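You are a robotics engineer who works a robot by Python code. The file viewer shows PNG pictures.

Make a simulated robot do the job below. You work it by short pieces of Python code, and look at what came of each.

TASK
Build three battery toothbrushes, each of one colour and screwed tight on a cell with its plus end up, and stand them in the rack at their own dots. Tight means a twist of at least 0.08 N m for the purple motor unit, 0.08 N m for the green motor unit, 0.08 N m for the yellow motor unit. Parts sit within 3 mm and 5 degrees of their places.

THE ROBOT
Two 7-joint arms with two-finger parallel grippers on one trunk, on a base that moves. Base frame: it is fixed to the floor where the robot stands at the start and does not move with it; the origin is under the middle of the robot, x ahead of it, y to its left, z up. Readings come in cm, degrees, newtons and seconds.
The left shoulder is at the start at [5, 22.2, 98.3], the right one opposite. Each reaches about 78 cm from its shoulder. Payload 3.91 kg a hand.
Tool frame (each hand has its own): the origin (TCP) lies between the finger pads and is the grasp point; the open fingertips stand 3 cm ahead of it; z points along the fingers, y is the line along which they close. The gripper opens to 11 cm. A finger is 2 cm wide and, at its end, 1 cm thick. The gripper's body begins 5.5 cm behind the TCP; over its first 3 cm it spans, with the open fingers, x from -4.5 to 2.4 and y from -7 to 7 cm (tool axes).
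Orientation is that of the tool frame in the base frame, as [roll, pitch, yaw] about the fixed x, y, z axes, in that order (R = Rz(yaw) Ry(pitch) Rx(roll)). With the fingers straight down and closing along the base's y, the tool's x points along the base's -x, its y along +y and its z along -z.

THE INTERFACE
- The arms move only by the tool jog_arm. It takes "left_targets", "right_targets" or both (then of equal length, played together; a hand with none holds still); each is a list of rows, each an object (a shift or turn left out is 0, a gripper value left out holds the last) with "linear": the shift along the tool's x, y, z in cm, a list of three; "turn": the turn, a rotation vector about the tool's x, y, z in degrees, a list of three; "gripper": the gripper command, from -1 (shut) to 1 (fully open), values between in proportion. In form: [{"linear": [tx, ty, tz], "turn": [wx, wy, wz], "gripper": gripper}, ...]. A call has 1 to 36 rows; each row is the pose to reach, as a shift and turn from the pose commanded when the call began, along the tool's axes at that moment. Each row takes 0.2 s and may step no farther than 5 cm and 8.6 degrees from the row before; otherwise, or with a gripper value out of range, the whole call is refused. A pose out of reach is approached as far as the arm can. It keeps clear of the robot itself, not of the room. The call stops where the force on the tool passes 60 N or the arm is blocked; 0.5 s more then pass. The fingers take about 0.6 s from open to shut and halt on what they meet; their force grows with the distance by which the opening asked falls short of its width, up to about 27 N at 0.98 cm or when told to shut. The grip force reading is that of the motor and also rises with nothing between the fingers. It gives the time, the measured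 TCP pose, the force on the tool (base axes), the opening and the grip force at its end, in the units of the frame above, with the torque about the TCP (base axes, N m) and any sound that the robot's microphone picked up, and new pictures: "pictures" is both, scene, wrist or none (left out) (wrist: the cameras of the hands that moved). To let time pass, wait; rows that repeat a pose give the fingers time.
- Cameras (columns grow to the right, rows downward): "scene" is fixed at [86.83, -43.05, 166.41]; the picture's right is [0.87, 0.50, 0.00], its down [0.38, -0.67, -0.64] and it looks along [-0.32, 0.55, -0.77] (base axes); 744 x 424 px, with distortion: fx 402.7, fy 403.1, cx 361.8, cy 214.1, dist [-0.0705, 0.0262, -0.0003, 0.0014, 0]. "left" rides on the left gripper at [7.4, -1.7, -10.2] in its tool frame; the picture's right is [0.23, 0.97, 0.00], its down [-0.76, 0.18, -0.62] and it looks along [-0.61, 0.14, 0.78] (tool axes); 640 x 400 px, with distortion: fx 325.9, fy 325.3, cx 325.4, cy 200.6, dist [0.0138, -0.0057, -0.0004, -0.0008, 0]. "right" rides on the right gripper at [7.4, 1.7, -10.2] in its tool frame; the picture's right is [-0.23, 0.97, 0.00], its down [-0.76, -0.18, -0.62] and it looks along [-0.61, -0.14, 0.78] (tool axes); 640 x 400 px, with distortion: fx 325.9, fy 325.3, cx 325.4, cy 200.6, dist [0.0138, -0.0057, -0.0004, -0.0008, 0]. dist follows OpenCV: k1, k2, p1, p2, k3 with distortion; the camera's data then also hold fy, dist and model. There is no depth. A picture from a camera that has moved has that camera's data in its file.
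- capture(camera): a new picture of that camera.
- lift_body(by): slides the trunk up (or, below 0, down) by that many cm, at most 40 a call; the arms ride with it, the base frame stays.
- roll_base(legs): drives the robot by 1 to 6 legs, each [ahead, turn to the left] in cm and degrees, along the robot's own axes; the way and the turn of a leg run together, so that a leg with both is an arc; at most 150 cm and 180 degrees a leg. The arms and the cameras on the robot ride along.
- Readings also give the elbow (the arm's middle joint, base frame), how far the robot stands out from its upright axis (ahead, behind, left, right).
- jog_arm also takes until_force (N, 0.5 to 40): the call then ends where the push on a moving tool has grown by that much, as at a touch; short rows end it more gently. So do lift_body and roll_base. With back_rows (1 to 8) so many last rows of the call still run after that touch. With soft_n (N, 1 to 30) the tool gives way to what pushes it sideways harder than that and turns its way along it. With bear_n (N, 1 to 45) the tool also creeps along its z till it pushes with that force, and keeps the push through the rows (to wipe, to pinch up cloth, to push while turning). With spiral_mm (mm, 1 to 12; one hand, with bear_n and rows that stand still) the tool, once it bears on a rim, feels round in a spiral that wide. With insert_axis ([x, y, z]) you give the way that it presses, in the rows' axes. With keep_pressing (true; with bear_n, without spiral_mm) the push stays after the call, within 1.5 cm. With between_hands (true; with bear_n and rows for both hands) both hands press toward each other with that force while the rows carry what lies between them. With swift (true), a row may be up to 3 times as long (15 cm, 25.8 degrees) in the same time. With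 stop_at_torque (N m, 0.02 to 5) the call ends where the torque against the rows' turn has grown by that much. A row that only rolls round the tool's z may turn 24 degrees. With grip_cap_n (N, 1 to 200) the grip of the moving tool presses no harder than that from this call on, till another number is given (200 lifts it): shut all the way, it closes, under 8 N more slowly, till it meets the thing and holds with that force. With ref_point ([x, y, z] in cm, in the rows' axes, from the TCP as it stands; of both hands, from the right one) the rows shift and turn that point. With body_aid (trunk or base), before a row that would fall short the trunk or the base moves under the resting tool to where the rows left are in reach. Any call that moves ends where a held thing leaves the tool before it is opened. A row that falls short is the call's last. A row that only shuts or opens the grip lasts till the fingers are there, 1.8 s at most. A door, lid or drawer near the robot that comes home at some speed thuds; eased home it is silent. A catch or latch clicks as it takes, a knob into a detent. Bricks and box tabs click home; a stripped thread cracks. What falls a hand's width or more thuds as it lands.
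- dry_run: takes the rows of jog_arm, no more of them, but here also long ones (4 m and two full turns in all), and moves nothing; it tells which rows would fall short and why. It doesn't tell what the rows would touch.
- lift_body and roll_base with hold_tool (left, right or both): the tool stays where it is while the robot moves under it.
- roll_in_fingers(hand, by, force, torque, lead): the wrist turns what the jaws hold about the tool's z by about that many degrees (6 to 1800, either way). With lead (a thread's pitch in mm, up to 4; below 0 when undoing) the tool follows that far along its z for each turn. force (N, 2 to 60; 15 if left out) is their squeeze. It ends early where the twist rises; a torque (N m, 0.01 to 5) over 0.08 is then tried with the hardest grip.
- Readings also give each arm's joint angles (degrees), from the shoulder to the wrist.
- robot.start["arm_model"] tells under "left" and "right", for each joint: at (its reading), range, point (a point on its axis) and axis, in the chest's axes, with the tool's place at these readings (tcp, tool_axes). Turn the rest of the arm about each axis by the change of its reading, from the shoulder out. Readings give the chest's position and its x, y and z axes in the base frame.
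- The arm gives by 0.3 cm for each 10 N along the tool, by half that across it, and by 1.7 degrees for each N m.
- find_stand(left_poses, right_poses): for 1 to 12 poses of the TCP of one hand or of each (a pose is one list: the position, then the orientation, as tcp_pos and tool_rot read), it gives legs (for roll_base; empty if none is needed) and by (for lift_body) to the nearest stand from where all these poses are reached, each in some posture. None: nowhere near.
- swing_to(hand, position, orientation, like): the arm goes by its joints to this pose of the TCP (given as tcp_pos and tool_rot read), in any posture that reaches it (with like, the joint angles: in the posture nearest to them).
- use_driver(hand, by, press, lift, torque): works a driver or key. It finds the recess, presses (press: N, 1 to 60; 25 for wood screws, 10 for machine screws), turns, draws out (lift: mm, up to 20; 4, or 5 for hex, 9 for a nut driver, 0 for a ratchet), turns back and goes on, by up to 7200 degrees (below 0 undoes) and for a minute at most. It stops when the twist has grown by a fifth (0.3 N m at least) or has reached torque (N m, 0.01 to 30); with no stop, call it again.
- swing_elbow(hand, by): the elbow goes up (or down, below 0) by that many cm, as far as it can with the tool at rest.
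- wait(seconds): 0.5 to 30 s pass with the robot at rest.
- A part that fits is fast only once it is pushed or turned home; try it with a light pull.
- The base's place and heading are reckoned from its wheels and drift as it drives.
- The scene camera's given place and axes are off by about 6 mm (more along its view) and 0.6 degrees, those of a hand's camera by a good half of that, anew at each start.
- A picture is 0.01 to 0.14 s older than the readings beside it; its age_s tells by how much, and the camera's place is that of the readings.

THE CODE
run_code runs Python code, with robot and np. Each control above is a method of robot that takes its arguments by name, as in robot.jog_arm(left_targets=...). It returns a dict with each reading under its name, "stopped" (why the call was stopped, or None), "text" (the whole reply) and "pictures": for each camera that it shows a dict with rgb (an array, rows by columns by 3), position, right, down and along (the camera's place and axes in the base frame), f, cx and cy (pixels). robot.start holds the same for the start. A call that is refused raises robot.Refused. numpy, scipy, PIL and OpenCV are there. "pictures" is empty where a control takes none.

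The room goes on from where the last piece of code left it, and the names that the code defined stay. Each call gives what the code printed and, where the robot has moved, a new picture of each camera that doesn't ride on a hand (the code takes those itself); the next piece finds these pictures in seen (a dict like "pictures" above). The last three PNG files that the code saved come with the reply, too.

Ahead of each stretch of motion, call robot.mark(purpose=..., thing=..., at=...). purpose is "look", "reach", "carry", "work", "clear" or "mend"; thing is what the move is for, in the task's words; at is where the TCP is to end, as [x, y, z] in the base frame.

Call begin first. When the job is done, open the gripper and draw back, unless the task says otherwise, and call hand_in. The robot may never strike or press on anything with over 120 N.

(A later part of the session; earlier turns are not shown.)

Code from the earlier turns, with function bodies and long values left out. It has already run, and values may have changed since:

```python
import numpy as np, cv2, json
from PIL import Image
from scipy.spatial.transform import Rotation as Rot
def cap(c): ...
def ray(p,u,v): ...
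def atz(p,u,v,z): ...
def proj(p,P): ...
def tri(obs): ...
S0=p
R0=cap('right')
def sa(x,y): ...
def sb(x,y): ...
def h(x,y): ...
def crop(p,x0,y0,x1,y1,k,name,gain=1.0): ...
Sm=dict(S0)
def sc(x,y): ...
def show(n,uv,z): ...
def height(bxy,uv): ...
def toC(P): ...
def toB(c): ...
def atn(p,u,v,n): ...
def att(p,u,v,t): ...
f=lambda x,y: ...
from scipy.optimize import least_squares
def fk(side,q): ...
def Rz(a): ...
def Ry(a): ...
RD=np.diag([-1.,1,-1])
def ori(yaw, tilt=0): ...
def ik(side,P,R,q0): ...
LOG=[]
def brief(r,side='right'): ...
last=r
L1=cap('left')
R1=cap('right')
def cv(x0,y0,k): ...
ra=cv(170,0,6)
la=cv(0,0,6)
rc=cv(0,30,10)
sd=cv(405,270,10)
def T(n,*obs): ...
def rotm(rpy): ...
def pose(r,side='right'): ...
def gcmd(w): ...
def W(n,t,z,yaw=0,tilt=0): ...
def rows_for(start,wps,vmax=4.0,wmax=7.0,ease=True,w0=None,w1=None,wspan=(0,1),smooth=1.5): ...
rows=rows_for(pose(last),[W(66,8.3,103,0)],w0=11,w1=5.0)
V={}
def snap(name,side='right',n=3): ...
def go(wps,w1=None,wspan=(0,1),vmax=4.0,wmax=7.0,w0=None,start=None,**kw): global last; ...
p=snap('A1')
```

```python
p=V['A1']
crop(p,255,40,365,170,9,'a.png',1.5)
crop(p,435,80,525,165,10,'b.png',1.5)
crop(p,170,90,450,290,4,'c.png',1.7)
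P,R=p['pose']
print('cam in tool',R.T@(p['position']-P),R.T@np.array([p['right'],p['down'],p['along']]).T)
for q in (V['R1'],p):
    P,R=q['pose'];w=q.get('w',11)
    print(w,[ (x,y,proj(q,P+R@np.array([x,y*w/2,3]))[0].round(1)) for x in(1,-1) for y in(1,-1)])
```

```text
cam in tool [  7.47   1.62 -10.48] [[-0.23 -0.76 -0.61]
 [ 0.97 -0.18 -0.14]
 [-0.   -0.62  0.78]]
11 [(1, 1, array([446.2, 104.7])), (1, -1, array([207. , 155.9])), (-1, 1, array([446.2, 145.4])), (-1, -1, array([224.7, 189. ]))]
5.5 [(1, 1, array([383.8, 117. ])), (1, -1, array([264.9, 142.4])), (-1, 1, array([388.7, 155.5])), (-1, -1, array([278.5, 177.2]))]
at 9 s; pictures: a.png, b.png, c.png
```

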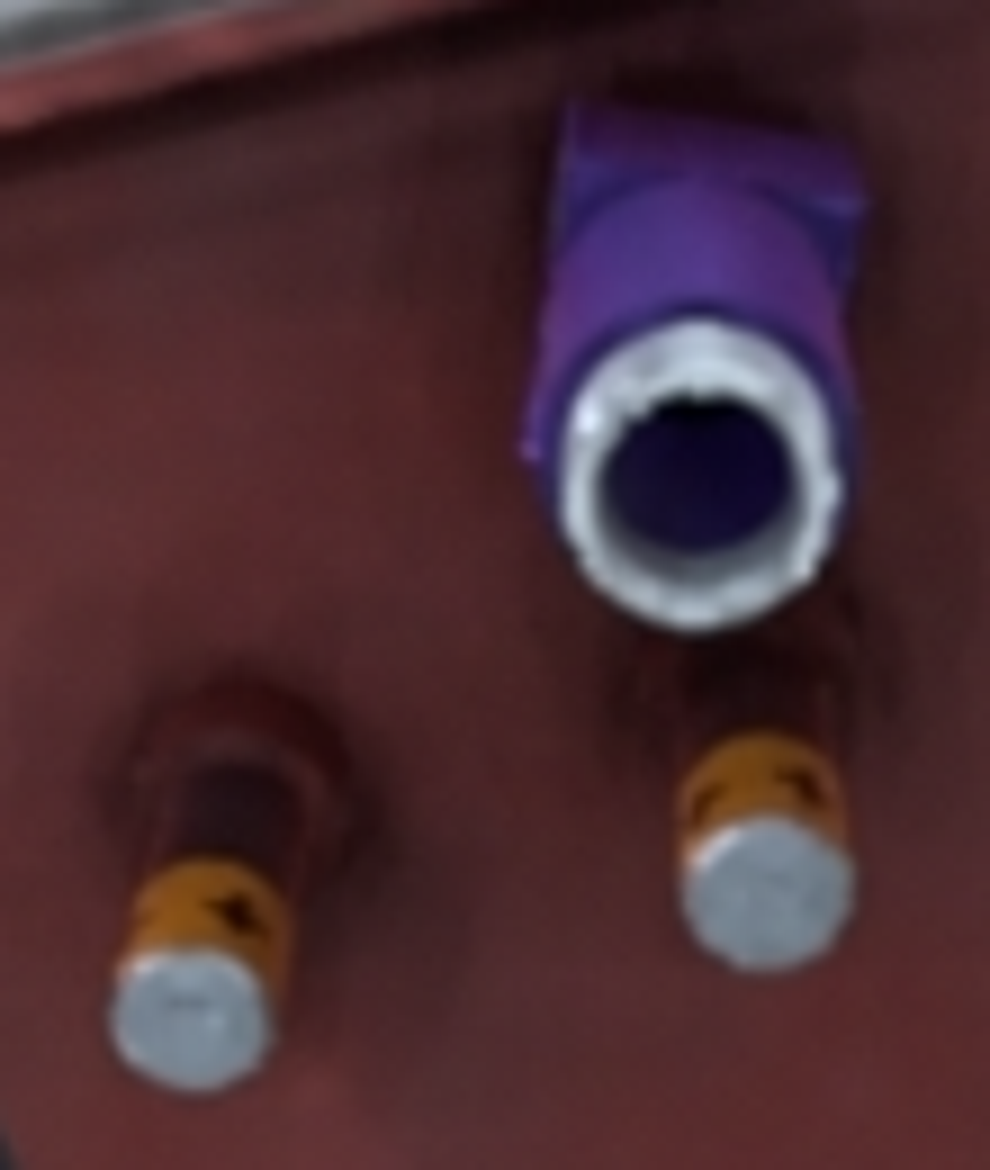

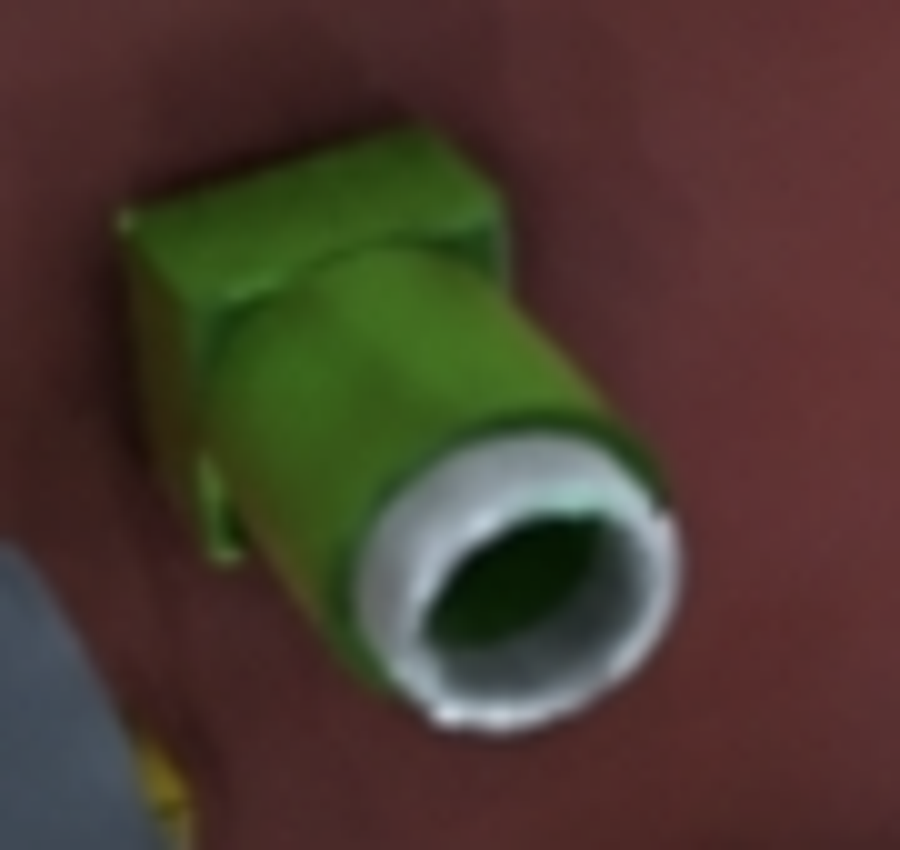

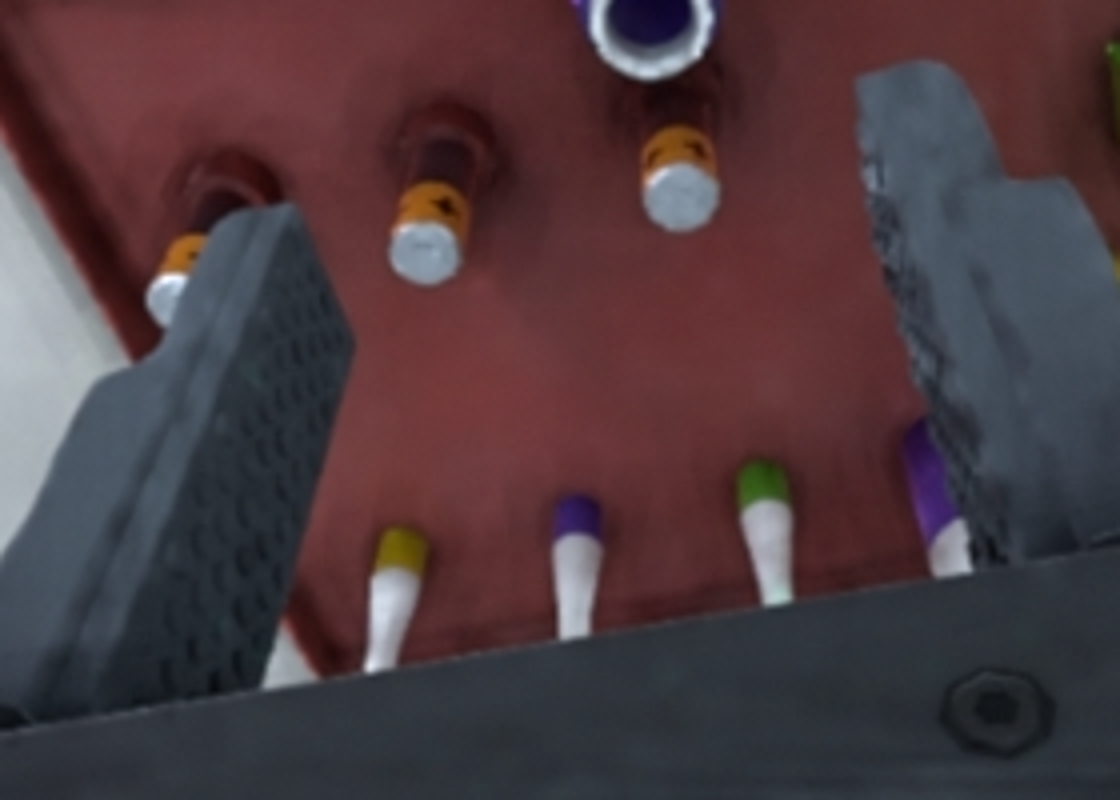

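```python
r=robot.capture(camera='right');print(r.keys());print(r['text'])
q=r['pictures']['right'];print({k:(v.tolist() if hasattr(v,'tolist') else v) for k,v in q.items() if k!='rgb'})
for q in (R0,V['R1']):
    P,R=pose(robot.start) if q is R0 else q['pose']
    print('cam in tool',(R.T@(q['position']-P)).round(3).tolist(),(R.T@np.array([q['right'],q['down'],q['along']]).T).round(4).tolist())
q=r['pictures']['right'];P,R=pose(last);print((R.T@(q['position']-P)).round(3).tolist(),(R.T@np.array([q['right'],q['down'],q['along']]).T).round(4).tolist())
```

```text
dict_keys(['stopped', 'text', 'taken', 'pictures'])
taken
{'position': [50.92, 30.36, 112.25], 'right': [-0.1477, 0.989, -0.0023], 'down': [0.7749, 0.1172, 0.6211], 'along': [0.6145, 0.0899, -0.7838], 'f': 325.9, 'cx': 325.4, 'cy': 200.6, 'fy': 325.3, 'dist': [0.0138, -0.0057, -0.0004, -0.0008, 0.0], 'model': 'radial', 'age_s': 0.119}
cam in tool [7.503, 1.617, -10.35] [[-0.2274, -0.7607, -0.6079], [0.9738, -0.1786, -0.1409], [-0.0013, -0.6242, 0.7813]]
cam in tool [7.49, 1.743, -10.37] [[-0.228, -0.7608, -0.6077], [0.9736, -0.1786, -0.1416], [-0.0008, -0.624, 0.7815]]
[7.474, 1.625, -10.477] [[-0.2268, -0.7615, -0.6072], [0.9739, -0.1774, -0.1413], [-0.0002, -0.6235, 0.7819]]
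at 9 s; pictures: none, as the robot has not moved
```

```python
V['S']=Sm
OBS=[]  # (view, point, (u,v), sigma)
def ob(view,name,uv,s=0.4):
    global OBS
    OBS=[o for o in OBS if not(o[0]==view and o[1]==name)]+[(view,name,tuple(uv),s)]
for n,xy in dict(hp=(160,528),hg=(452,250),hy=(662,343),c1=(330,580),c2=(318,750),c3=(306,928)).items(): ob('S',n,sc(*xy))
for n,xy in dict(dp=(341,220),dg=(282,519),dy=(216,852),sp=(508,213),sg=(457,529),sy=(400,868)).items(): ob('S',n,sd(*xy))
for n,xy in dict(hp=(508,222),hg=(886,497),hy=(787,657),c1=(510,366),c2=(319,346),c3=(124,325)).items(): ob('R1',n,ra(*xy))
for n,xy in dict(dp=(686,390),dg=(212,284),sp=(668,612),sg=(202,510)).items(): ob('R1',n,rc(*xy),0.4 if n[0]=='d' else .8)
aa=cv(255,40,9);ab=cv(435,80,10)
ob('A1','hp',aa(699,492));ob('A1','c1',aa(768,893));ob('A1','c2',aa(191,1020));ob('A1','hg',ab(537,607));ob('A1','dp',h(107,468),.6)
CAMT=np.array([7.49,1.66,-10.38]);CAMR=np.array([[-0.2274,-0.7607,-0.6079],[0.9738,-0.1786,-0.1409],[-0.0007,-0.624,0.7814]]);CAMR=Rot.from_matrix(CAMR).as_matrix()
def camR(p): return Rot.from_matrix(np.array([p['right'],p['down'],p['along']]).T).as_matrix()
def toolpose(p):
    R=camR(p)@CAMR.T;return p['position']-R@CAMT,R
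HE=np.zeros(6);SE=np.zeros(6);DV={}
def corr(name,he=None,se=None,dv=None):
    p=V[name];q=dict(p);he=HE if he is None else he;se=SE if se is None else se
    dv=DV.get(name,np.zeros(6)) if dv is None else dv
    if 'pose' not in p:
        R=Rot.from_rotvec(se[3:],degrees=True).as_matrix()@camR(p);q['position']=p['position']+se[:3]
    else:
        P,Rt=toolpose(p);P=P+dv[:3];Rt=Rot.from_rotvec(dv[3:],degrees=True).as_matrix()@Rt
        q['position']=P+Rt@(CAMT+he[:3]);R=Rt@Rot.from_rotvec(he[3:],degrees=True).as_matrix()@CAMR;q['tool']=(P,Rt)
    q['right'],q['down'],q['along']=R.T
    return q
PT={}
def BA(extra=None,verbose=True,sv=(0.03,0.05)):
    global HE,SE
    names=sorted({o[1] for o in OBS});names=[n for n in names if sum(o[1]==n for o in OBS)>=2]
    views=sorted({o[0] for o in OBS if 'pose' in V[o[0]]})
    X0=[tri([(corr(o[0]),*o[2]) for o in OBS if o[1]==n])[0] for n in names]
    x0=np.r_[HE,SE,np.zeros(6*len(views)),np.ravel(X0)]
    def unpack(x): return x[:6],x[6:12],dict(zip(views,x[12:12+6*len(views)].reshape(-1,6))),dict(zip(names,x[12+6*len(views):].reshape(-1,3)))
    def fr(x,rep=False):
        he,se,dv,pt=unpack(x);res=[he/np.r_[[.22]*3,[.25]*3],se/np.r_[[.7]*3,[.6]*3]]
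        for v in views: res.append(dv[v]/np.r_[[sv[0]]*3,[sv[1]]*3])
        for v in sorted({o[0] for o in OBS}):
            oo=[o for o in OBS if o[0]==v and o[1] in pt]
            if not oo: continue
            q=corr(v,he,se,dv.get(v,np.zeros(6)));e=proj(q,[pt[o[1]] for o in oo])-np.array([o[2] for o in oo])
            if rep: print(v,{o[1]:ee.round(1).tolist() for o,ee in zip(oo,e)},dv.get(v,''))
            res.append((e/np.array([o[3] for o in oo])[:,None]).ravel())
        if extra: res.append(np.array(extra(pt,he)))
        return np.concatenate(res)
    s=least_squares(fr,x0,loss='soft_l1',f_scale=2)
    HE,SE,dv,pt=unpack(s.x);DV.update(dv);PT.update(pt)
    C=np.linalg.inv(s.jac.T@s.jac);sg=np.sqrt(np.diag(C))
    if verbose: fr(s.x,True)
    print('HE',HE,'+-',sg[:6],'SE',SE,'cost',round(s.cost,1))
    for i,n in enumerate(names): print(n,toC(pt[n]),sg[12+6*len(views)+3*i:][:3])
def ex1(pt,he): return [(pt['hp'][2]-pt['hg'][2])/.02,(pt['hp'][2]-pt['hy'][2])/.02,(pt['c1'][2]-pt['c2'][2])/.02,(pt['c1'][2]-pt['c3'][2])/.02,(pt['dp'][2]-pt['dg'][2])/.02,(pt['sp'][2]-pt['sg'][2])/.02]
BA(ex1)
```

```text
A1 {'hp': [-0.0, 0.0], 'c1': [0.1, -0.0], 'c2': [0.1, -0.0], 'hg': [-0.1, 0.0], 'dp': [-0.1, 0.1]} [ 0.01 -0.    0.   -0.01 -0.01 -0.  ]
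R1 {'hp': [0.0, -0.2], 'hg': [0.3, 0.1], 'hy': [0.0, 0.1], 'c1': [-0.0, -0.0], 'c2': [-0.2, -0.1], 'c3': [-0.1, -0.0], 'dp': [0.1, -0.0], 'dg': [0.1, -0.1], 'sp': [0.5, 0.0], 'sg': [-0.5, 0.1]} [-0.01  0.   -0.    0.01  0.02 -0.01]
S {'hp': [0.2, -0.2], 'hg': [-0.3, 0.0], 'hy': [-0.2, 0.1], 'c1': [-0.0, 0.3], 'c2': [0.1, -0.0], 'c3': [0.1, -0.2], 'dp': [-0.0, -0.0], 'dg': [0.1, 0.1], 'sp': [-0.1, 0.2], 'sg': [0.0, -0.2]} 
HE [-0.06  0.07 -0.01 -0.32  0.13  0.22] +- [0.21 0.2  0.22 0.13 0.14 0.25] SE [ 0.35  0.57 -0.07  0.09 -0.28  0.37] cost 4.8
c1 [70.33  8.1  89.53] [0.24 0.21 0.26]
c2 [70.38  2.89 89.53] [0.24 0.21 0.26]
c3 [70.41 -2.31 89.53] [0.25 0.22 0.26]
dg [ 75.39 -32.78  85.95] [0.29 0.27 0.28]
dp [ 76.38 -25.34  85.95] [0.28 0.26 0.28]
hg [72.46 18.81 90.53] [0.24 0.23 0.27]
hp [66.44  8.33 90.53] [0.23 0.21 0.27]
hy [77.5  16.25 90.53] [0.26 0.23 0.27]
sg [ 78.8  -33.3   87.78] [0.3  0.28 0.3 ]
sp [ 79.76 -25.73  87.78] [0.29 0.27 0.3 ]
at 9 s; pictures: none, as the robot has not moved
```

```python
def corner(c,a,yaw,sx,sy,z): 
    v=Rz(21.5+yaw)@np.array([sx*a,sy*a,0]);return np.array([c[0]+v[0],c[1]+v[1],z])
q=corr('A1')
fo={'hp':[((-1,-1,1),aa(568,155)),((-1,1,1),aa(862,208)),((1,-1,1),aa(530,452)),((-1,-1,0),aa(570,100)),((-1,1,0),aa(850,148))],
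    'hg':[((-1,-1,0),ab(123,218)),((-1,1,0),ab(422,125)),((-1,-1,1),ab(205,315)),((-1,1,1),ab(503,205)),((1,-1,1),ab(222,555))]}
def fr(x):
    a,z0,z1=x[:3];res=[]
    for k,yw in zip(('hp','hg'),x[3:]):
        for (sx,sy,l),uv in fo[k]: res+=list(proj(q,corner(PT[k],a,yw,sx,sy,z1 if l else z0))[0]-uv)
    return res
s=least_squares(fr,[1.4,84,86,-20,0]);print(s.x,np.round(s.fun,1))
def overlay(q,x0,y0,x1,y1,k,name,polys,gain=1.4):
    im=np.clip(q['rgb'][y0:y1,x0:x1].astype(float)*gain,0,255).astype('uint8')
    im=np.array(Image.fromarray(im).resize(((x1-x0)*k,(y1-y0)*k),Image.BICUBIC))
    for pl in polys:
        uv=(proj(q,pl)-[x0,y0]+.5)*k-.5
        if len(uv)==1: cv2.drawMarker(im,tuple(int(round(a)) for a in uv[0]),(0,255,255),cv2.MARKER_CROSS,14,1)
        else: cv2.polylines(im,[np.round(uv*16).astype(np.int32)],False,(0,255,255),1,cv2.LINE_AA,4)
    Image.fromarray(im).save(name)
def circ(c,r,z=None,R=np.eye(3)):
    a=np.linspace(0,2*np.pi,49);c=np.array(c,float).copy()
    if z is not None: c[2]=z
    return c+(np.c_[r*np.cos(a),r*np.sin(a),0*a])@R.T
def sq(c,a,yaw,z): return np.array([corner(c,a,yaw,sx,sy,z) for sx,sy in[(-1,-1),(-1,1),(1,1),(1,-1),(-1,-1)]])
def handle(c,yaw,a=1.3,z0=84.3,z1=86.1): return [sq(c,a,yaw,z0),sq(c,a,yaw,z1),circ(c,.76),circ(c,1.0),circ(c,1.25,c[2]-.9)]
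a,z0,z1=s.x[:3]
overlay(q,255,40,365,170,9,'a.png',handle(PT['hp'],s.x[3],a,z0,z1)+[circ(PT['c1'],.7),circ(PT['c2'],.7)])
overlay(q,435,80,525,165,10,'b.png',handle(PT['hg'],s.x[4],a,z0,z1))
overlay(corr('R1'),280,55,340,125,14,'c.png',handle(PT['hg'],s.x[4],a,z0,z1)+handle(PT['hy'],-8,a,z0,z1))
```

```text
[  1.21  84.9   86.78 -22.46   5.87] [ 0.2  0.3 -0.2 -0.  -0.1 -0.2  0.3 -0.2 -0.4 -0.2  0.2  0.2 -0.3  0.3 -1.2 -0.7  0.2  0.7 -0.2  0.8]
at 9 s; pictures: a.png, b.png, c.png
```

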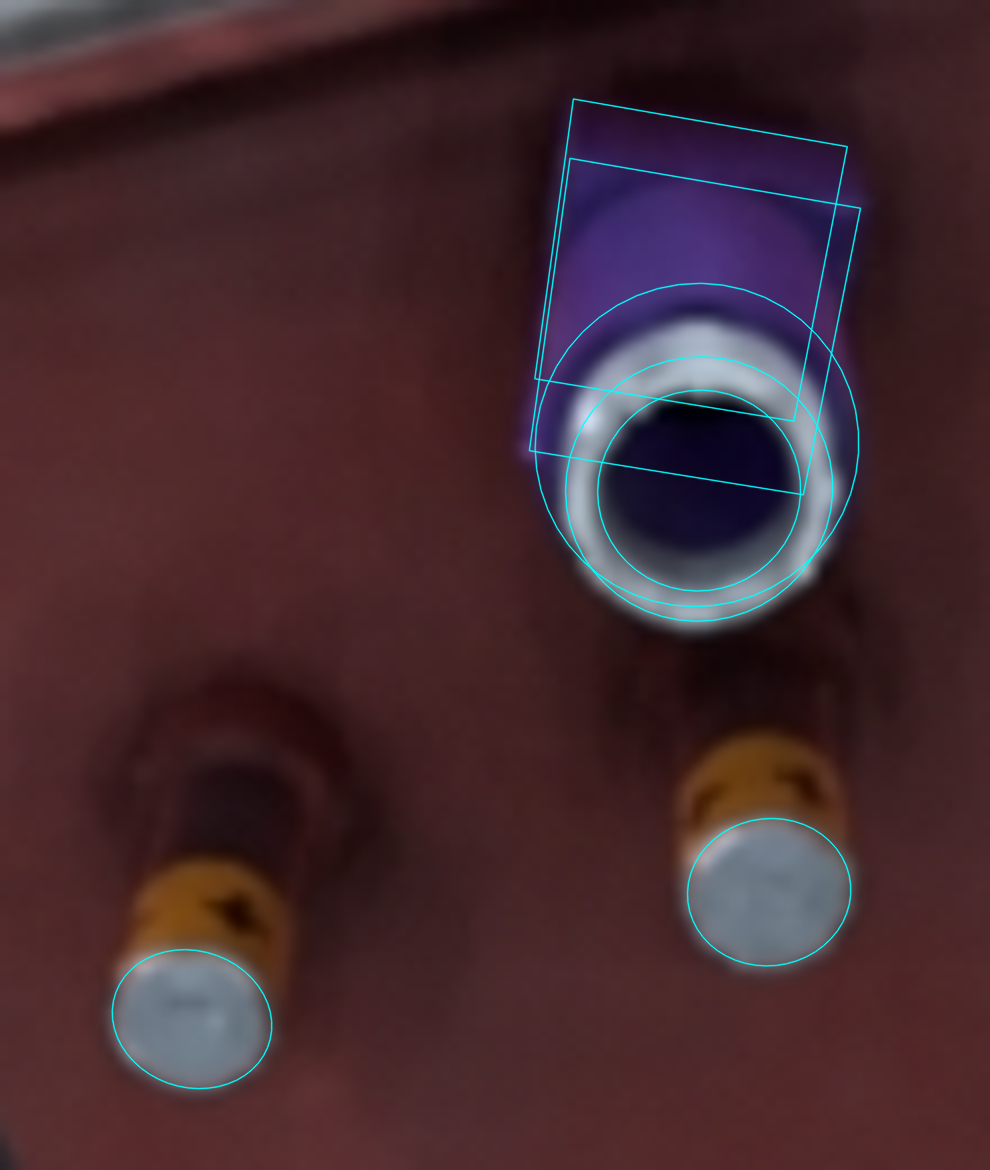

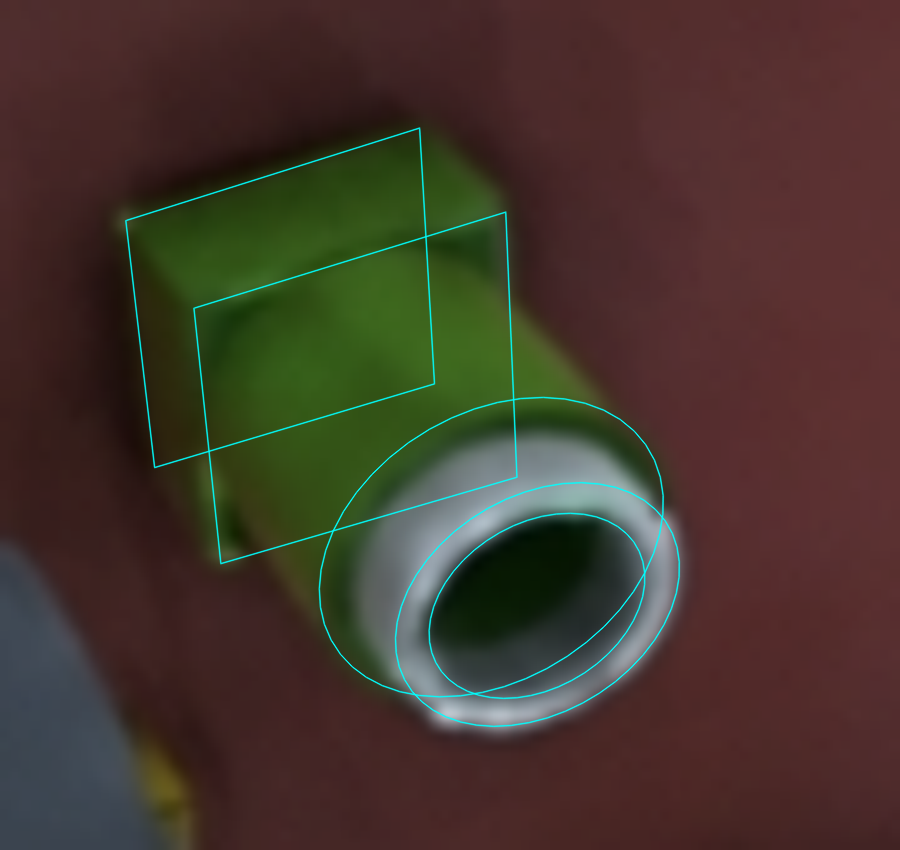

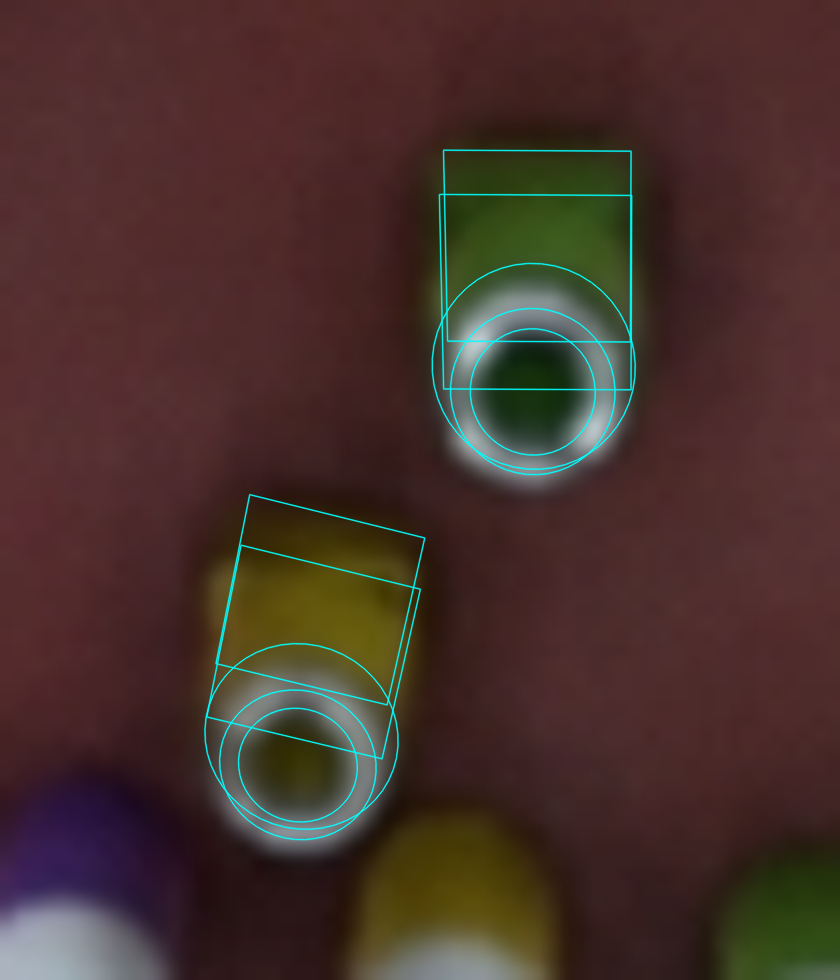

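```python
def intool(q,uv,z):
    P,R=q['tool'];o,d=ray(q,*uv);o=R.T@(o-P);d=R.T@d;return o+d*(z-o[2])/d[2]
ac=cv(170,90,4)
for z in (2.5,3,3.5):
    print(z,[intool(corr('A1'),ac(*xy),z) for xy in[(295,203),(355,345),(857,78)]])
    print(z,[intool(corr('R1'),h(*xy),z) for xy in[(385,305),(421,371),(890,191),(891,277)]])
crop(V['R1'],150,140,240,230,10,'a.png',2);crop(V['R1'],425,80,515,170,10,'b.png',2)
print(toC(corr('A1')['tool'][0]),Rot.from_matrix(corr('A1')['tool'][1]).as_euler('xyz',degrees=True))
```

```text
2.5 [array([ 1.61, -3.27,  2.5 ]), array([-0.32, -3.3 ,  2.5 ]), array([1.6 , 2.91, 2.5 ])]
2.5 [array([ 1.58, -5.72,  2.5 ]), array([-0.29, -5.75,  2.5 ]), array([1.6 , 5.35, 2.5 ]), array([-0.37,  5.36,  2.5 ])]
3 [array([ 1.38, -3.47,  3.  ]), array([-0.62, -3.5 ,  3.  ]), array([1.37, 2.95, 3.  ])]
3 [array([ 1.35, -6.01,  3.  ]), array([-0.59, -6.04,  3.  ]), array([1.38, 5.5 , 3.  ]), array([-0.67,  5.5 ,  3.  ])]
3.5 [array([ 1.15, -3.66,  3.5 ]), array([-0.92, -3.69,  3.5 ]), array([1.15, 3.  , 3.5 ])]
3.5 [array([ 1.13, -6.3 ,  3.5 ]), array([-0.89, -6.33,  3.5 ]), array([1.15, 5.64, 3.5 ]), array([-0.97,  5.64,  3.5 ])]
[ 65.96   7.91 101.84] [-179.85   -0.25 -158.36]
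at 9 s; pictures: a.png, b.png
```

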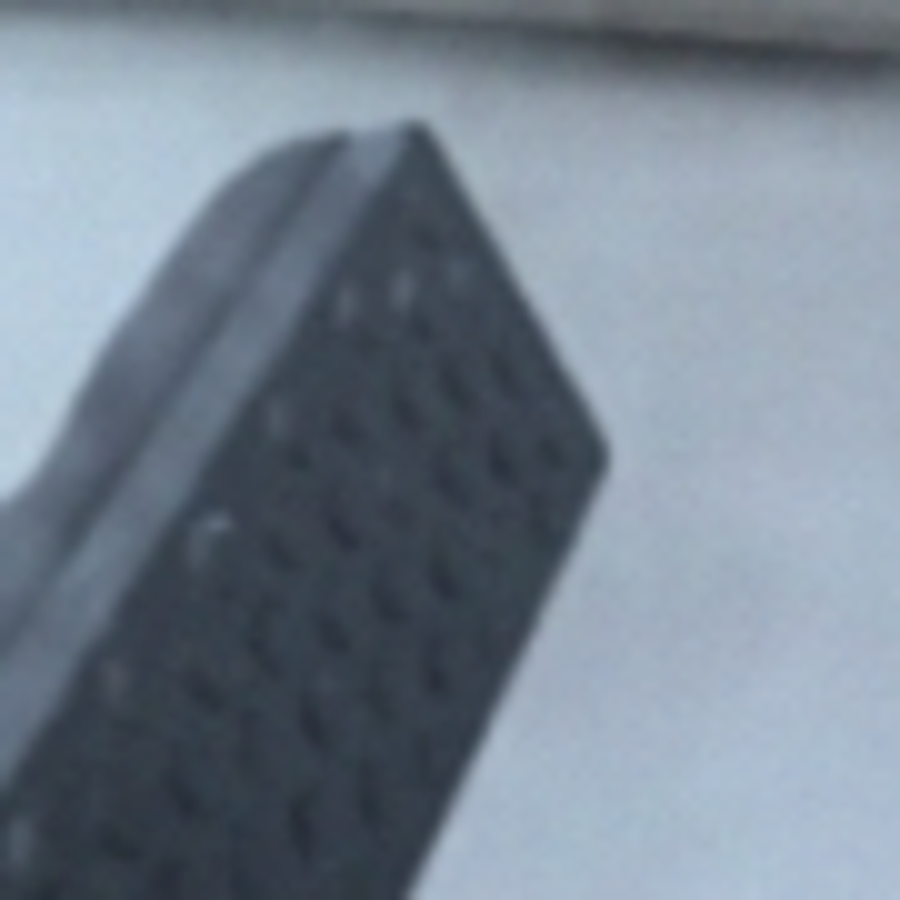

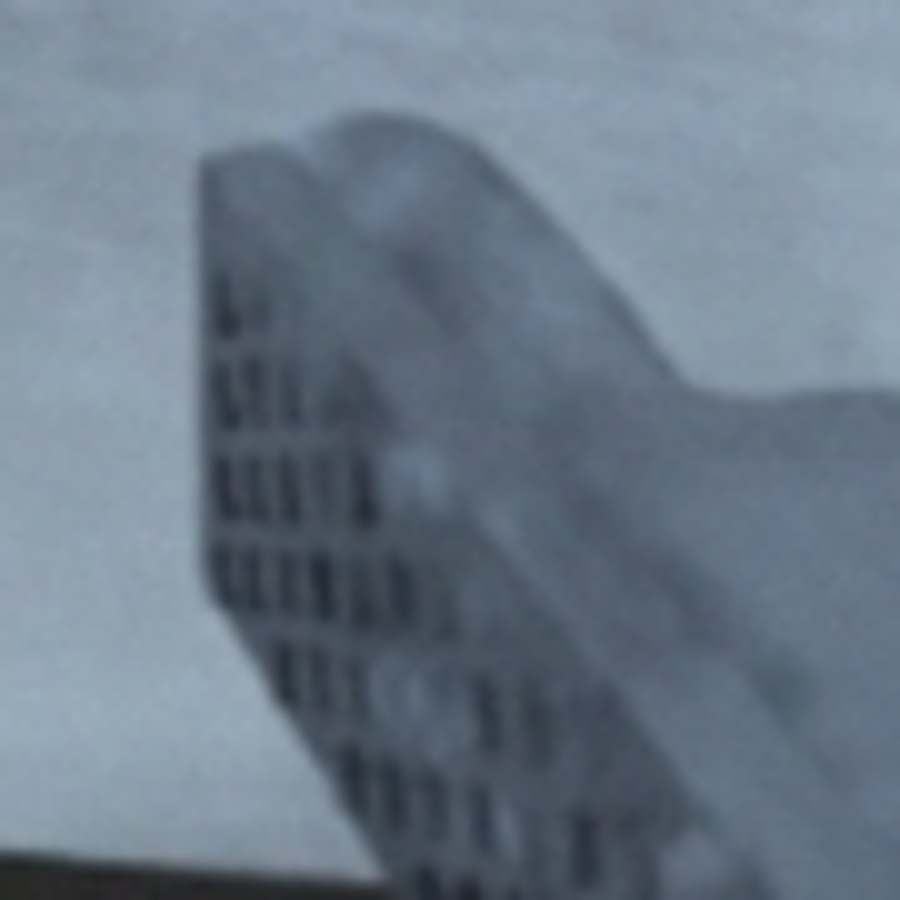

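```python
fa=cv(150,140,10);fb=cv(425,80,10)
FING=[('R1',[fa(423,118),fa(612,458),fb(198,155),fb(200,580)]),('A1',[ac(296,202),ac(355,345),ac(857,78)])]
def fing_res(he):
    res=[]
    for v,uvs in FING:
        q=corr(v,he);X=np.array([intool(q,uv,3.0) for uv in uvs])
        res+=list((X[:,0]-np.array([1,-1,1,-1])[:len(X)])/0.07)
        res.append((X[:2,1].mean()+X[2:,1].mean())/2/0.04)
    return res
def ex2(pt,he): return ex1(pt,he)+fing_res(he)
BA(ex2);print(np.round(fing_res(HE),1))
q=corr('A1');s=least_squares(fr,[1.4,84,86,-20,0]);print(s.x)
```

```text
A1 {'hp': [-0.0, 0.0], 'c1': [0.1, -0.0], 'c2': [0.1, -0.0], 'hg': [-0.1, 0.0], 'dp': [-0.1, 0.1]} [ 0. -0. -0. -0. -0. -0.]
R1 {'hp': [-0.0, -0.1], 'hg': [0.3, 0.1], 'hy': [0.1, 0.1], 'c1': [-0.1, -0.0], 'c2': [-0.2, -0.0], 'c3': [-0.1, -0.0], 'dp': [0.0, -0.0], 'dg': [0.1, -0.1], 'sp': [0.5, -0.0], 'sg': [-0.5, 0.1]} [-0.   -0.    0.    0.    0.01 -0.01]
S {'hp': [0.2, -0.3], 'hg': [-0.3, 0.0], 'hy': [-0.2, 0.1], 'c1': [-0.0, 0.2], 'c2': [0.1, -0.1], 'c3': [0.1, -0.2], 'dp': [-0.0, -0.1], 'dg': [0.1, 0.1], 'sp': [-0.1, 0.2], 'sg': [0.1, -0.2]} 
HE [-0.37  0.38 -0.08 -0.16  0.04  0.2 ] +- [0.1  0.05 0.18 0.11 0.12 0.19] SE [ 0.46  0.82 -0.02  0.17 -0.42  0.41] cost 7.0
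c1 [70.69  8.36 89.59] [0.13 0.06 0.24]
c2 [70.74  3.14 89.59] [0.14 0.06 0.24]
c3 [70.78 -2.06 89.59] [0.15 0.09 0.24]
dg [ 75.78 -32.59  86.1 ] [0.21 0.16 0.24]
dp [ 76.76 -25.13  86.1 ] [0.2  0.15 0.24]
hg [72.82 19.08 90.58] [0.14 0.11 0.25]
hp [66.79  8.59 90.58] [0.13 0.05 0.25]
hy [77.86 16.54 90.58] [0.16 0.1  0.25]
sg [ 79.18 -33.1   87.93] [0.23 0.18 0.26]
sp [ 80.14 -25.52  87.93] [0.21 0.16 0.26]
[ 0.3 -0.   0.3 -0.1 -0.3  0.1 -0.2  0.   0.1]
[  1.21  84.95  86.83 -22.25   6.25]
at 9 s; pictures: none, as the robot has not moved
```

```python
def cur():
    q=dict(robot.capture(camera='right')['pictures']['right']);return toolpose(q)
def rep(p):
    P,R=toolpose(p);e=Rot.from_matrix(R@RD.T).as_euler('xyz',degrees=True);print('cam-derived tool',toC(P),'roll/pitch/yawrel',(e-[0,0,21.5]).round(2))
hp=toC(PT['hp'])
go([W(hp[0],hp[1],96.0,-22.3),W(hp[0],hp[1],90.65,-22.3)],w1=4.4,wspan=(0,.5),vmax=2.5,start=cur())
p=snap('A2');rep(p)
q=corr('A2')
overlay(q,160,20,480,280,4,'a.png',handle(PT['hp'],-22.25,1.21,84.95,86.83)+[circ(PT['c1'],.7),circ(PT['c2'],.7)])
```

```text
t 11.0 stop None | C [66.94  8.79 90.9 ] rot [179.8, 0.4, 179.2] F [-0.2, -0.4, 0.9] M [-0.04, 0.0, 0.01] w 4.41 gf 0.0 q [114.2, 27.7, -128.4, 118.3, -82.1, 57.4, -56.9] elb [ 69. -15. 125.]
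["right joints allow a turn about the tool's z of: [230.0, -110.0]"]
cam-derived tool [67.    8.83 90.72] roll/pitch/yawrel [  0.13  -0.33 -22.29]
at 11 s; pictures: scene, a.png
```

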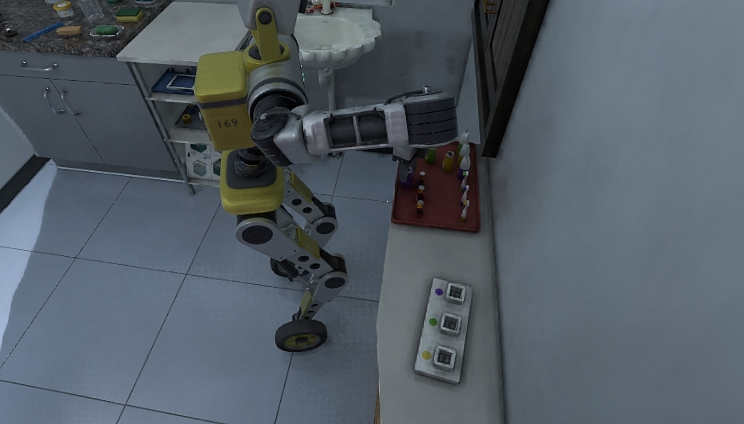

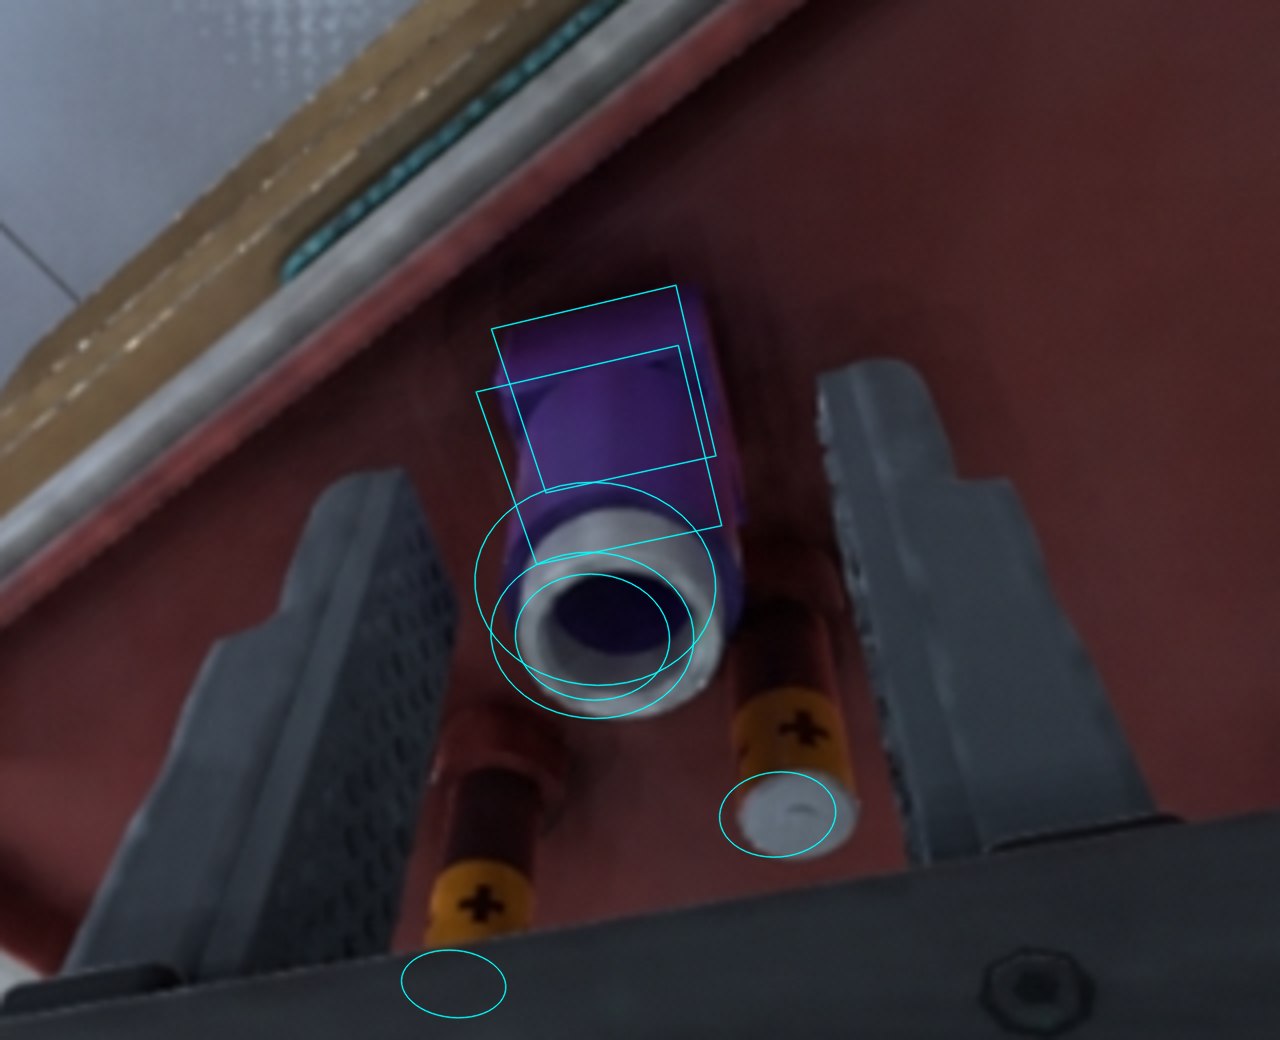

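```python
crop(V['A2'],270,80,390,250,7,'a.png',1.6)
a2=cv(160,20,4)
ob('A2','hp',a2(619,634));ob('A2','c1',a2(798,814))
FING.append(('A2',[a2(403,468),a2(460,603),a2(817,379)]))
BA(ex1);print(np.round(fing_res(HE),1))
BA(ex2,sv=(.1,.1));print(np.round(fing_res(HE),1))
print([intool(corr('A2'),uv,3) for uv in FING[-1][1]])
print(last['text'])
```

```text
A1 {'hp': [0.1, -0.1], 'c1': [0.3, 0.1], 'c2': [0.2, -0.0], 'hg': [-0.2, -0.1], 'dp': [0.1, 0.2]} [ 0.    0.03 -0.01  0.01 -0.    0.01]
A2 {'hp': [-0.0, 0.1], 'c1': [-0.1, -0.1]} [ 0.   -0.02  0.   -0.    0.   -0.  ]
R1 {'hp': [-0.0, -0.2], 'hg': [0.5, 0.3], 'hy': [0.1, 0.1], 'c1': [-0.1, 0.0], 'c2': [-0.4, -0.0], 'c3': [-0.1, -0.0], 'dp': [-0.1, -0.1], 'dg': [0.1, -0.1], 'sp': [0.4, -0.1], 'sg': [-0.4, 0.0]} [-0.   -0.    0.   -0.01  0.01 -0.02]
S {'hp': [0.2, -0.1], 'hg': [-0.2, -0.1], 'hy': [-0.1, 0.2], 'c1': [-0.0, 0.2], 'c2': [0.1, -0.0], 'c3': [0.1, -0.1], 'dp': [-0.0, -0.1], 'dg': [0.1, 0.1], 'sp': [-0.1, 0.2], 'sg': [0.1, -0.1]} 
HE [-0.71  0.03 -0.01 -0.14  0.13  0.25] +- [0.19 0.16 0.22 0.14 0.14 0.24] SE [ 0.58  0.66 -0.07  0.09 -0.59  0.28] cost 10.3
c1 [71.09  8.02 89.36] [0.17 0.16 0.25]
c2 [71.13  2.77 89.36] [0.18 0.17 0.25]
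c3 [71.16 -2.42 89.36] [0.19 0.18 0.25]
dg [ 76.11 -32.98  85.96] [0.26 0.24 0.28]
dp [ 77.09 -25.53  85.96] [0.23 0.22 0.28]
hg [73.27 18.82 90.27] [0.18 0.15 0.25]
hp [67.19  8.25 90.27] [0.17 0.16 0.25]
hy [78.31 16.23 90.27] [0.2  0.17 0.25]
sg [ 79.51 -33.49  87.79] [0.26 0.25 0.3 ]
sp [ 80.48 -25.91  87.79] [0.24 0.24 0.3 ]
[-3.8 -3.9 -3.8 -4.  -9.1 -3.9 -4.1 -4.1 -8.7 -4.  -2.3 -4.6 -9.1]
A1 {'hp': [0.1, -0.0], 'c1': [0.1, 0.1], 'c2': [0.1, -0.0], 'hg': [-0.1, -0.0], 'dp': [-0.1, 0.0]} [ 0.02  0.09 -0.03 -0.   -0.01 -0.01]
A2 {'hp': [-0.0, 0.1], 'c1': [-0.0, -0.1]} [-0.01 -0.13 -0.01 -0.    0.01  0.  ]
R1 {'hp': [0.0, -0.1], 'hg': [0.3, 0.2], 'hy': [0.1, 0.1], 'c1': [-0.1, 0.0], 'c2': [-0.2, -0.0], 'c3': [-0.1, -0.0], 'dp': [0.0, 0.0], 'dg': [0.1, -0.1], 'sp': [0.5, -0.0], 'sg': [-0.5, 0.1]} [-0.03  0.01  0.03  0.01  0.02 -0.03]
S {'hp': [0.2, -0.2], 'hg': [-0.2, 0.0], 'hy': [-0.1, 0.2], 'c1': [-0.0, 0.2], 'c2': [0.1, -0.1], 'c3': [0.0, -0.2], 'dp': [0.0, -0.1], 'dg': [0.1, 0.1], 'sp': [-0.1, 0.2], 'sg': [0.1, -0.2]} 
HE [-0.36  0.37 -0.05 -0.2  -0.08  0.13] +- [0.1  0.06 0.17 0.16 0.16 0.19] SE [ 0.43  1.02 -0.04  0.14 -0.49  0.41] cost 9.7
c1 [70.79  8.44 89.55] [0.16 0.09 0.24]
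c2 [70.85  3.23 89.55] [0.17 0.1  0.24]
c3 [70.89 -1.98 89.55] [0.18 0.12 0.24]
dg [ 75.91 -32.47  86.06] [0.24 0.22 0.26]
dp [ 76.89 -25.03  86.06] [0.23 0.2  0.25]
hg [72.95 19.2  90.48] [0.16 0.12 0.25]
hp [66.9   8.68 90.48] [0.14 0.09 0.25]
hy [77.99 16.65 90.48] [0.18 0.12 0.25]
sg [ 79.3  -32.98  87.89] [0.26 0.23 0.27]
sp [ 80.26 -25.41  87.9 ] [0.24 0.21 0.27]
[ 0.1 -0.2  0.3 -0.1 -0.2 -0.  -0.3 -0.   0.1 -0.1  1.4 -0.6 -0.2]
[array([ 0.99, -2.39,  3.  ]), array([-0.9 , -2.36,  3.  ]), array([0.96, 2.36, 3.  ])]
clock: 11.0
left_tcp_pos: [33.45, 56.51, 131.23]
left_tool_rot: [180.0, 0.1, -138.8]
left_ft_force: [0.1, 0.0, -0.3]
left_moment: [-0.03, 0.0, 0.03]
left_gripper_width: 10.97
left_grip_force: 0.1
left_joint angles: [-10.6, 142.2, 47.9, 89.1, -35.0, 109.6, -142.2]
left_elbow: [6.97, 54.07, 138.81]
right_tcp_pos: [59.06, 32.71, 90.9]
right_tool_rot: [179.8, 0.4, 179.2]
right_ft_force: [-0.2, -0.4, 0.9]
right_moment: [-0.04, 0.0, 0.01]
right_gripper_width: 4.41
right_grip_force: 0.0
right_joint angles: [114.2, 27.7, -128.4, 118.3, -82.1, 57.4, -56.9]
right_elbow: [70.15, 11.07, 125.21]
right joints allow a turn about the tool's z of: [230.0, -110.0]
trunk travel left (down, up): [-39.3, 8.9]
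robot x, y, heading: [24.62, 16.84, 40.9]
stands out: [41.7, 29.3, 46.8, 41.6]
chest position: [24.59, 17.17, 115.09]
chest axes: [[0.7535, 0.6575, 0.0], [-0.6575, 0.7535, -0.0001], [-0.0001, 0.0, 1.0]]
at 11 s; pictures: a.png
```

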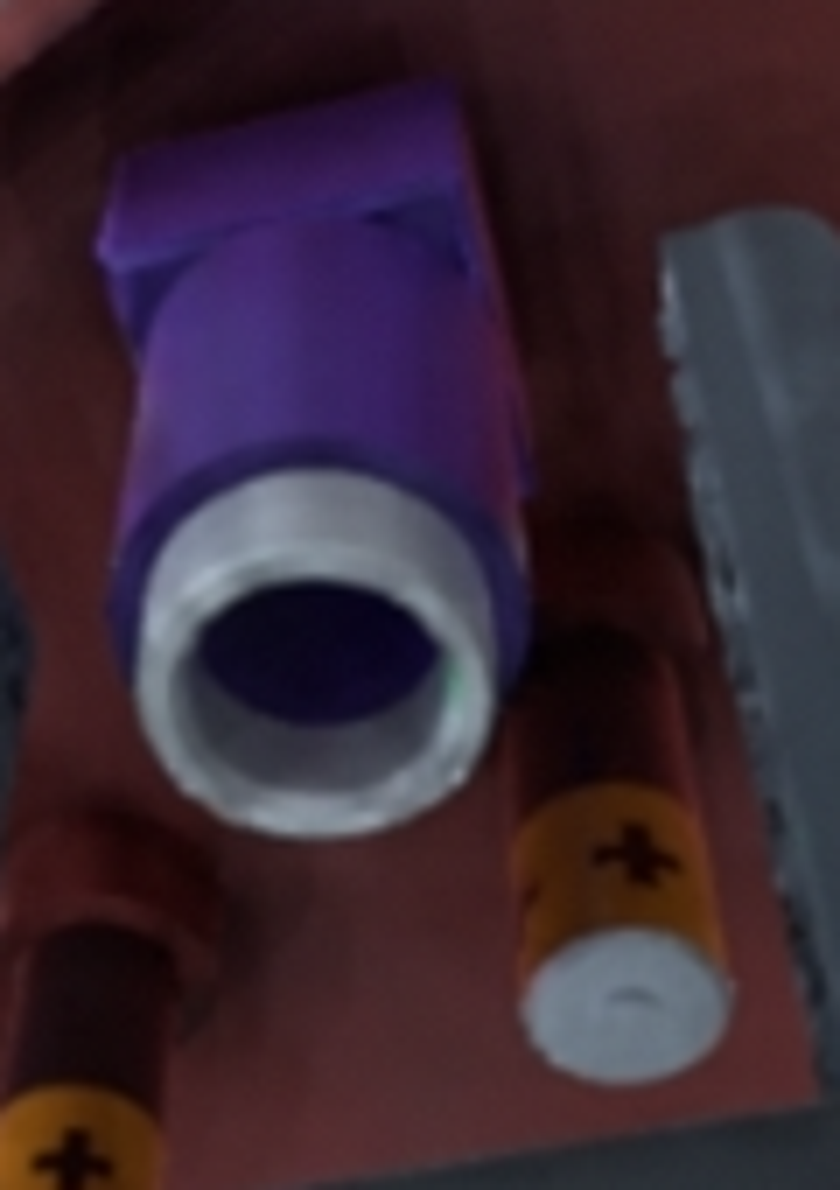

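```python
last=robot.wait(seconds=0.5);brief(last)
p=snap('A2b');rep(p);rep(V['A2'])
a=V['A2']['rgb'].mean(2).astype('float32');b=p['rgb'].mean(2).astype('float32')
print(cv2.phaseCorrelate(a[60:220,270:360],b[60:220,270:360]),cv2.phaseCorrelate(a[100:220,360:450],b[100:220,360:450]),np.abs(a-b).mean())
print([(toC(x['right_tcp_pos'])) for x in LOG])
```

```text
t 11.5 stop None | C [66.95  8.78 90.93] rot [179.8, 0.4, 179.2] F [0.4, -0.5, -0.6] M [0.01, 0.02, 0.02] w 4.41 gf 0.0 q [114.3, 27.7, -128.4, 118.3, -82.1, 57.4, -57.0] elb [ 69. -15. 125.]
cam-derived tool [67.01  8.82 90.75] roll/pitch/yawrel [  0.14  -0.33 -22.28]
cam-derived tool [67.    8.83 90.72] roll/pitch/yawrel [  0.13  -0.33 -22.29]
((-0.10186722536471393, -0.5572905505514711), 0.9853780161009894) ((-0.02949829048768038, -0.21351225598718315), 0.9560877453839337) 1.1143303
[array([ 65.94,   7.95, 101.75]), array([66.94,  8.79, 90.9 ])]
at 12 s; pictures: scene
```

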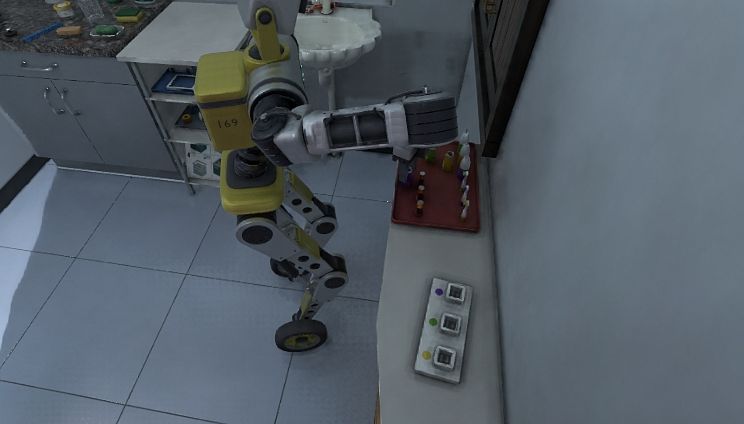

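```python
P1,R1c=W(66,8.1,102,0);Pa,Ra=toolpose(V['A1']);Pt,Rt=W(hp[0],hp[1],90.65,-22.3)
CMD=(P1+R1c@Ra.T@(Pt-Pa),R1c@Ra.T@Rt)
def fmt(pr):
    e=Rot.from_matrix(Rz(-21.5)@pr[1]@RD.T).as_euler('xyz',degrees=True);return f'{toC(pr[0])} {e.round(2)}'
print(fmt(CMD))
V['A1']['cmd']=(P1,R1c);V['A2']['cmd']=CMD;V['A2b']['cmd']=CMD;V['R1']['cmd']=V['R1']['pose']
def extra_text(r):
    tx=[l for l in r['text'].split('\n') if not any(l.startswith(k) for k in('left_','right_tcp','right_tool','right_ft','right_mom','right_grip','right_joint','right_elbow','clock','trunk','stands','chest'))]
    if tx: print(tx)
def jog(rows,**kw):
    global last,CMD
    last=robot.jog_arm(right_targets=rows,**kw);LOG.append(last);brief(last);extra_text(last)
    r=rows[-1];P,R=CMD
    CMD=(P+R@np.array(r.get('linear',[0,0,0])),R@Rot.from_rotvec(r.get('turn',[0,0,0]),degrees=True).as_matrix())
    print('cmd',fmt(CMD),'| read',fmt(pose(last)))
    return last
def go(wps,w1=None,wspan=(0,1),vmax=4.0,wmax=7.0,w0=None,smooth=1.5,**kw):
    rows=rows_for(CMD,wps,vmax=vmax,wmax=wmax,w0=w0 if w0 is not None else last['right_gripper_width'],w1=w1,wspan=wspan,smooth=smooth)
    return jog(rows,**kw)
def snap(name,side='right',n=3):
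    rs=[robot.capture(camera=side) for i in range(n)]
    p=dict(rs[-1]['pictures'][side]);p['rgb']=np.mean([x['pictures'][side]['rgb'].astype(float) for x in rs],0)
    if side=='right':
        p['pose']=pose(last,side);p['w']=last[side+'_gripper_width'];p['cmd']=CMD;print('cam-derived',fmt(camtool(p)))
    V[name]=p;return p
def camtool(p):
    R=camR(p)@CAMR.T;return p['position']-R@CAMT,R
def toolpose(p):
    a=camtool(p);b=p['pose'];c=p.get('cmd') or b
    return 0.3*a[0]+0.3*b[0]+0.4*c[0],Rot.from_matrix([a[1],b[1],c[1]]).mean([.4,.4,.2]).as_matrix()
jog([{'gripper':-1}])
p=snap('A3');crop(p,220,60,430,260,5,'a.png',1.6)
```

```text
[66.89  8.8  90.81] [  0.23  -0.18 -22.44]
t 12.5 stop None | C [66.96  8.78 90.94] rot [179.8, 0.4, 179.2] F [0.7, -0.1, 0.6] M [0.0, 0.02, 0.02] w 2.37 gf 27.0 q [114.3, 27.7, -128.3, 118.3, -82.1, 57.4, -57.0] elb [ 69. -15. 125.]
['right_mean force: [-0.06, -0.03, 0.1]', "right joints allow a turn about the tool's z of: [230.0, -110.0]", 'robot x, y, heading: [24.62, 16.84, 40.9]']
cmd [66.89  8.8  90.81] [  0.23  -0.18 -22.44] | read [66.96  8.78 90.94] [  0.2  -0.4 -22.3]
cam-derived [67.02  8.81 90.76] [  0.15  -0.34 -22.29]
at 13 s; pictures: scene, a.png
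```

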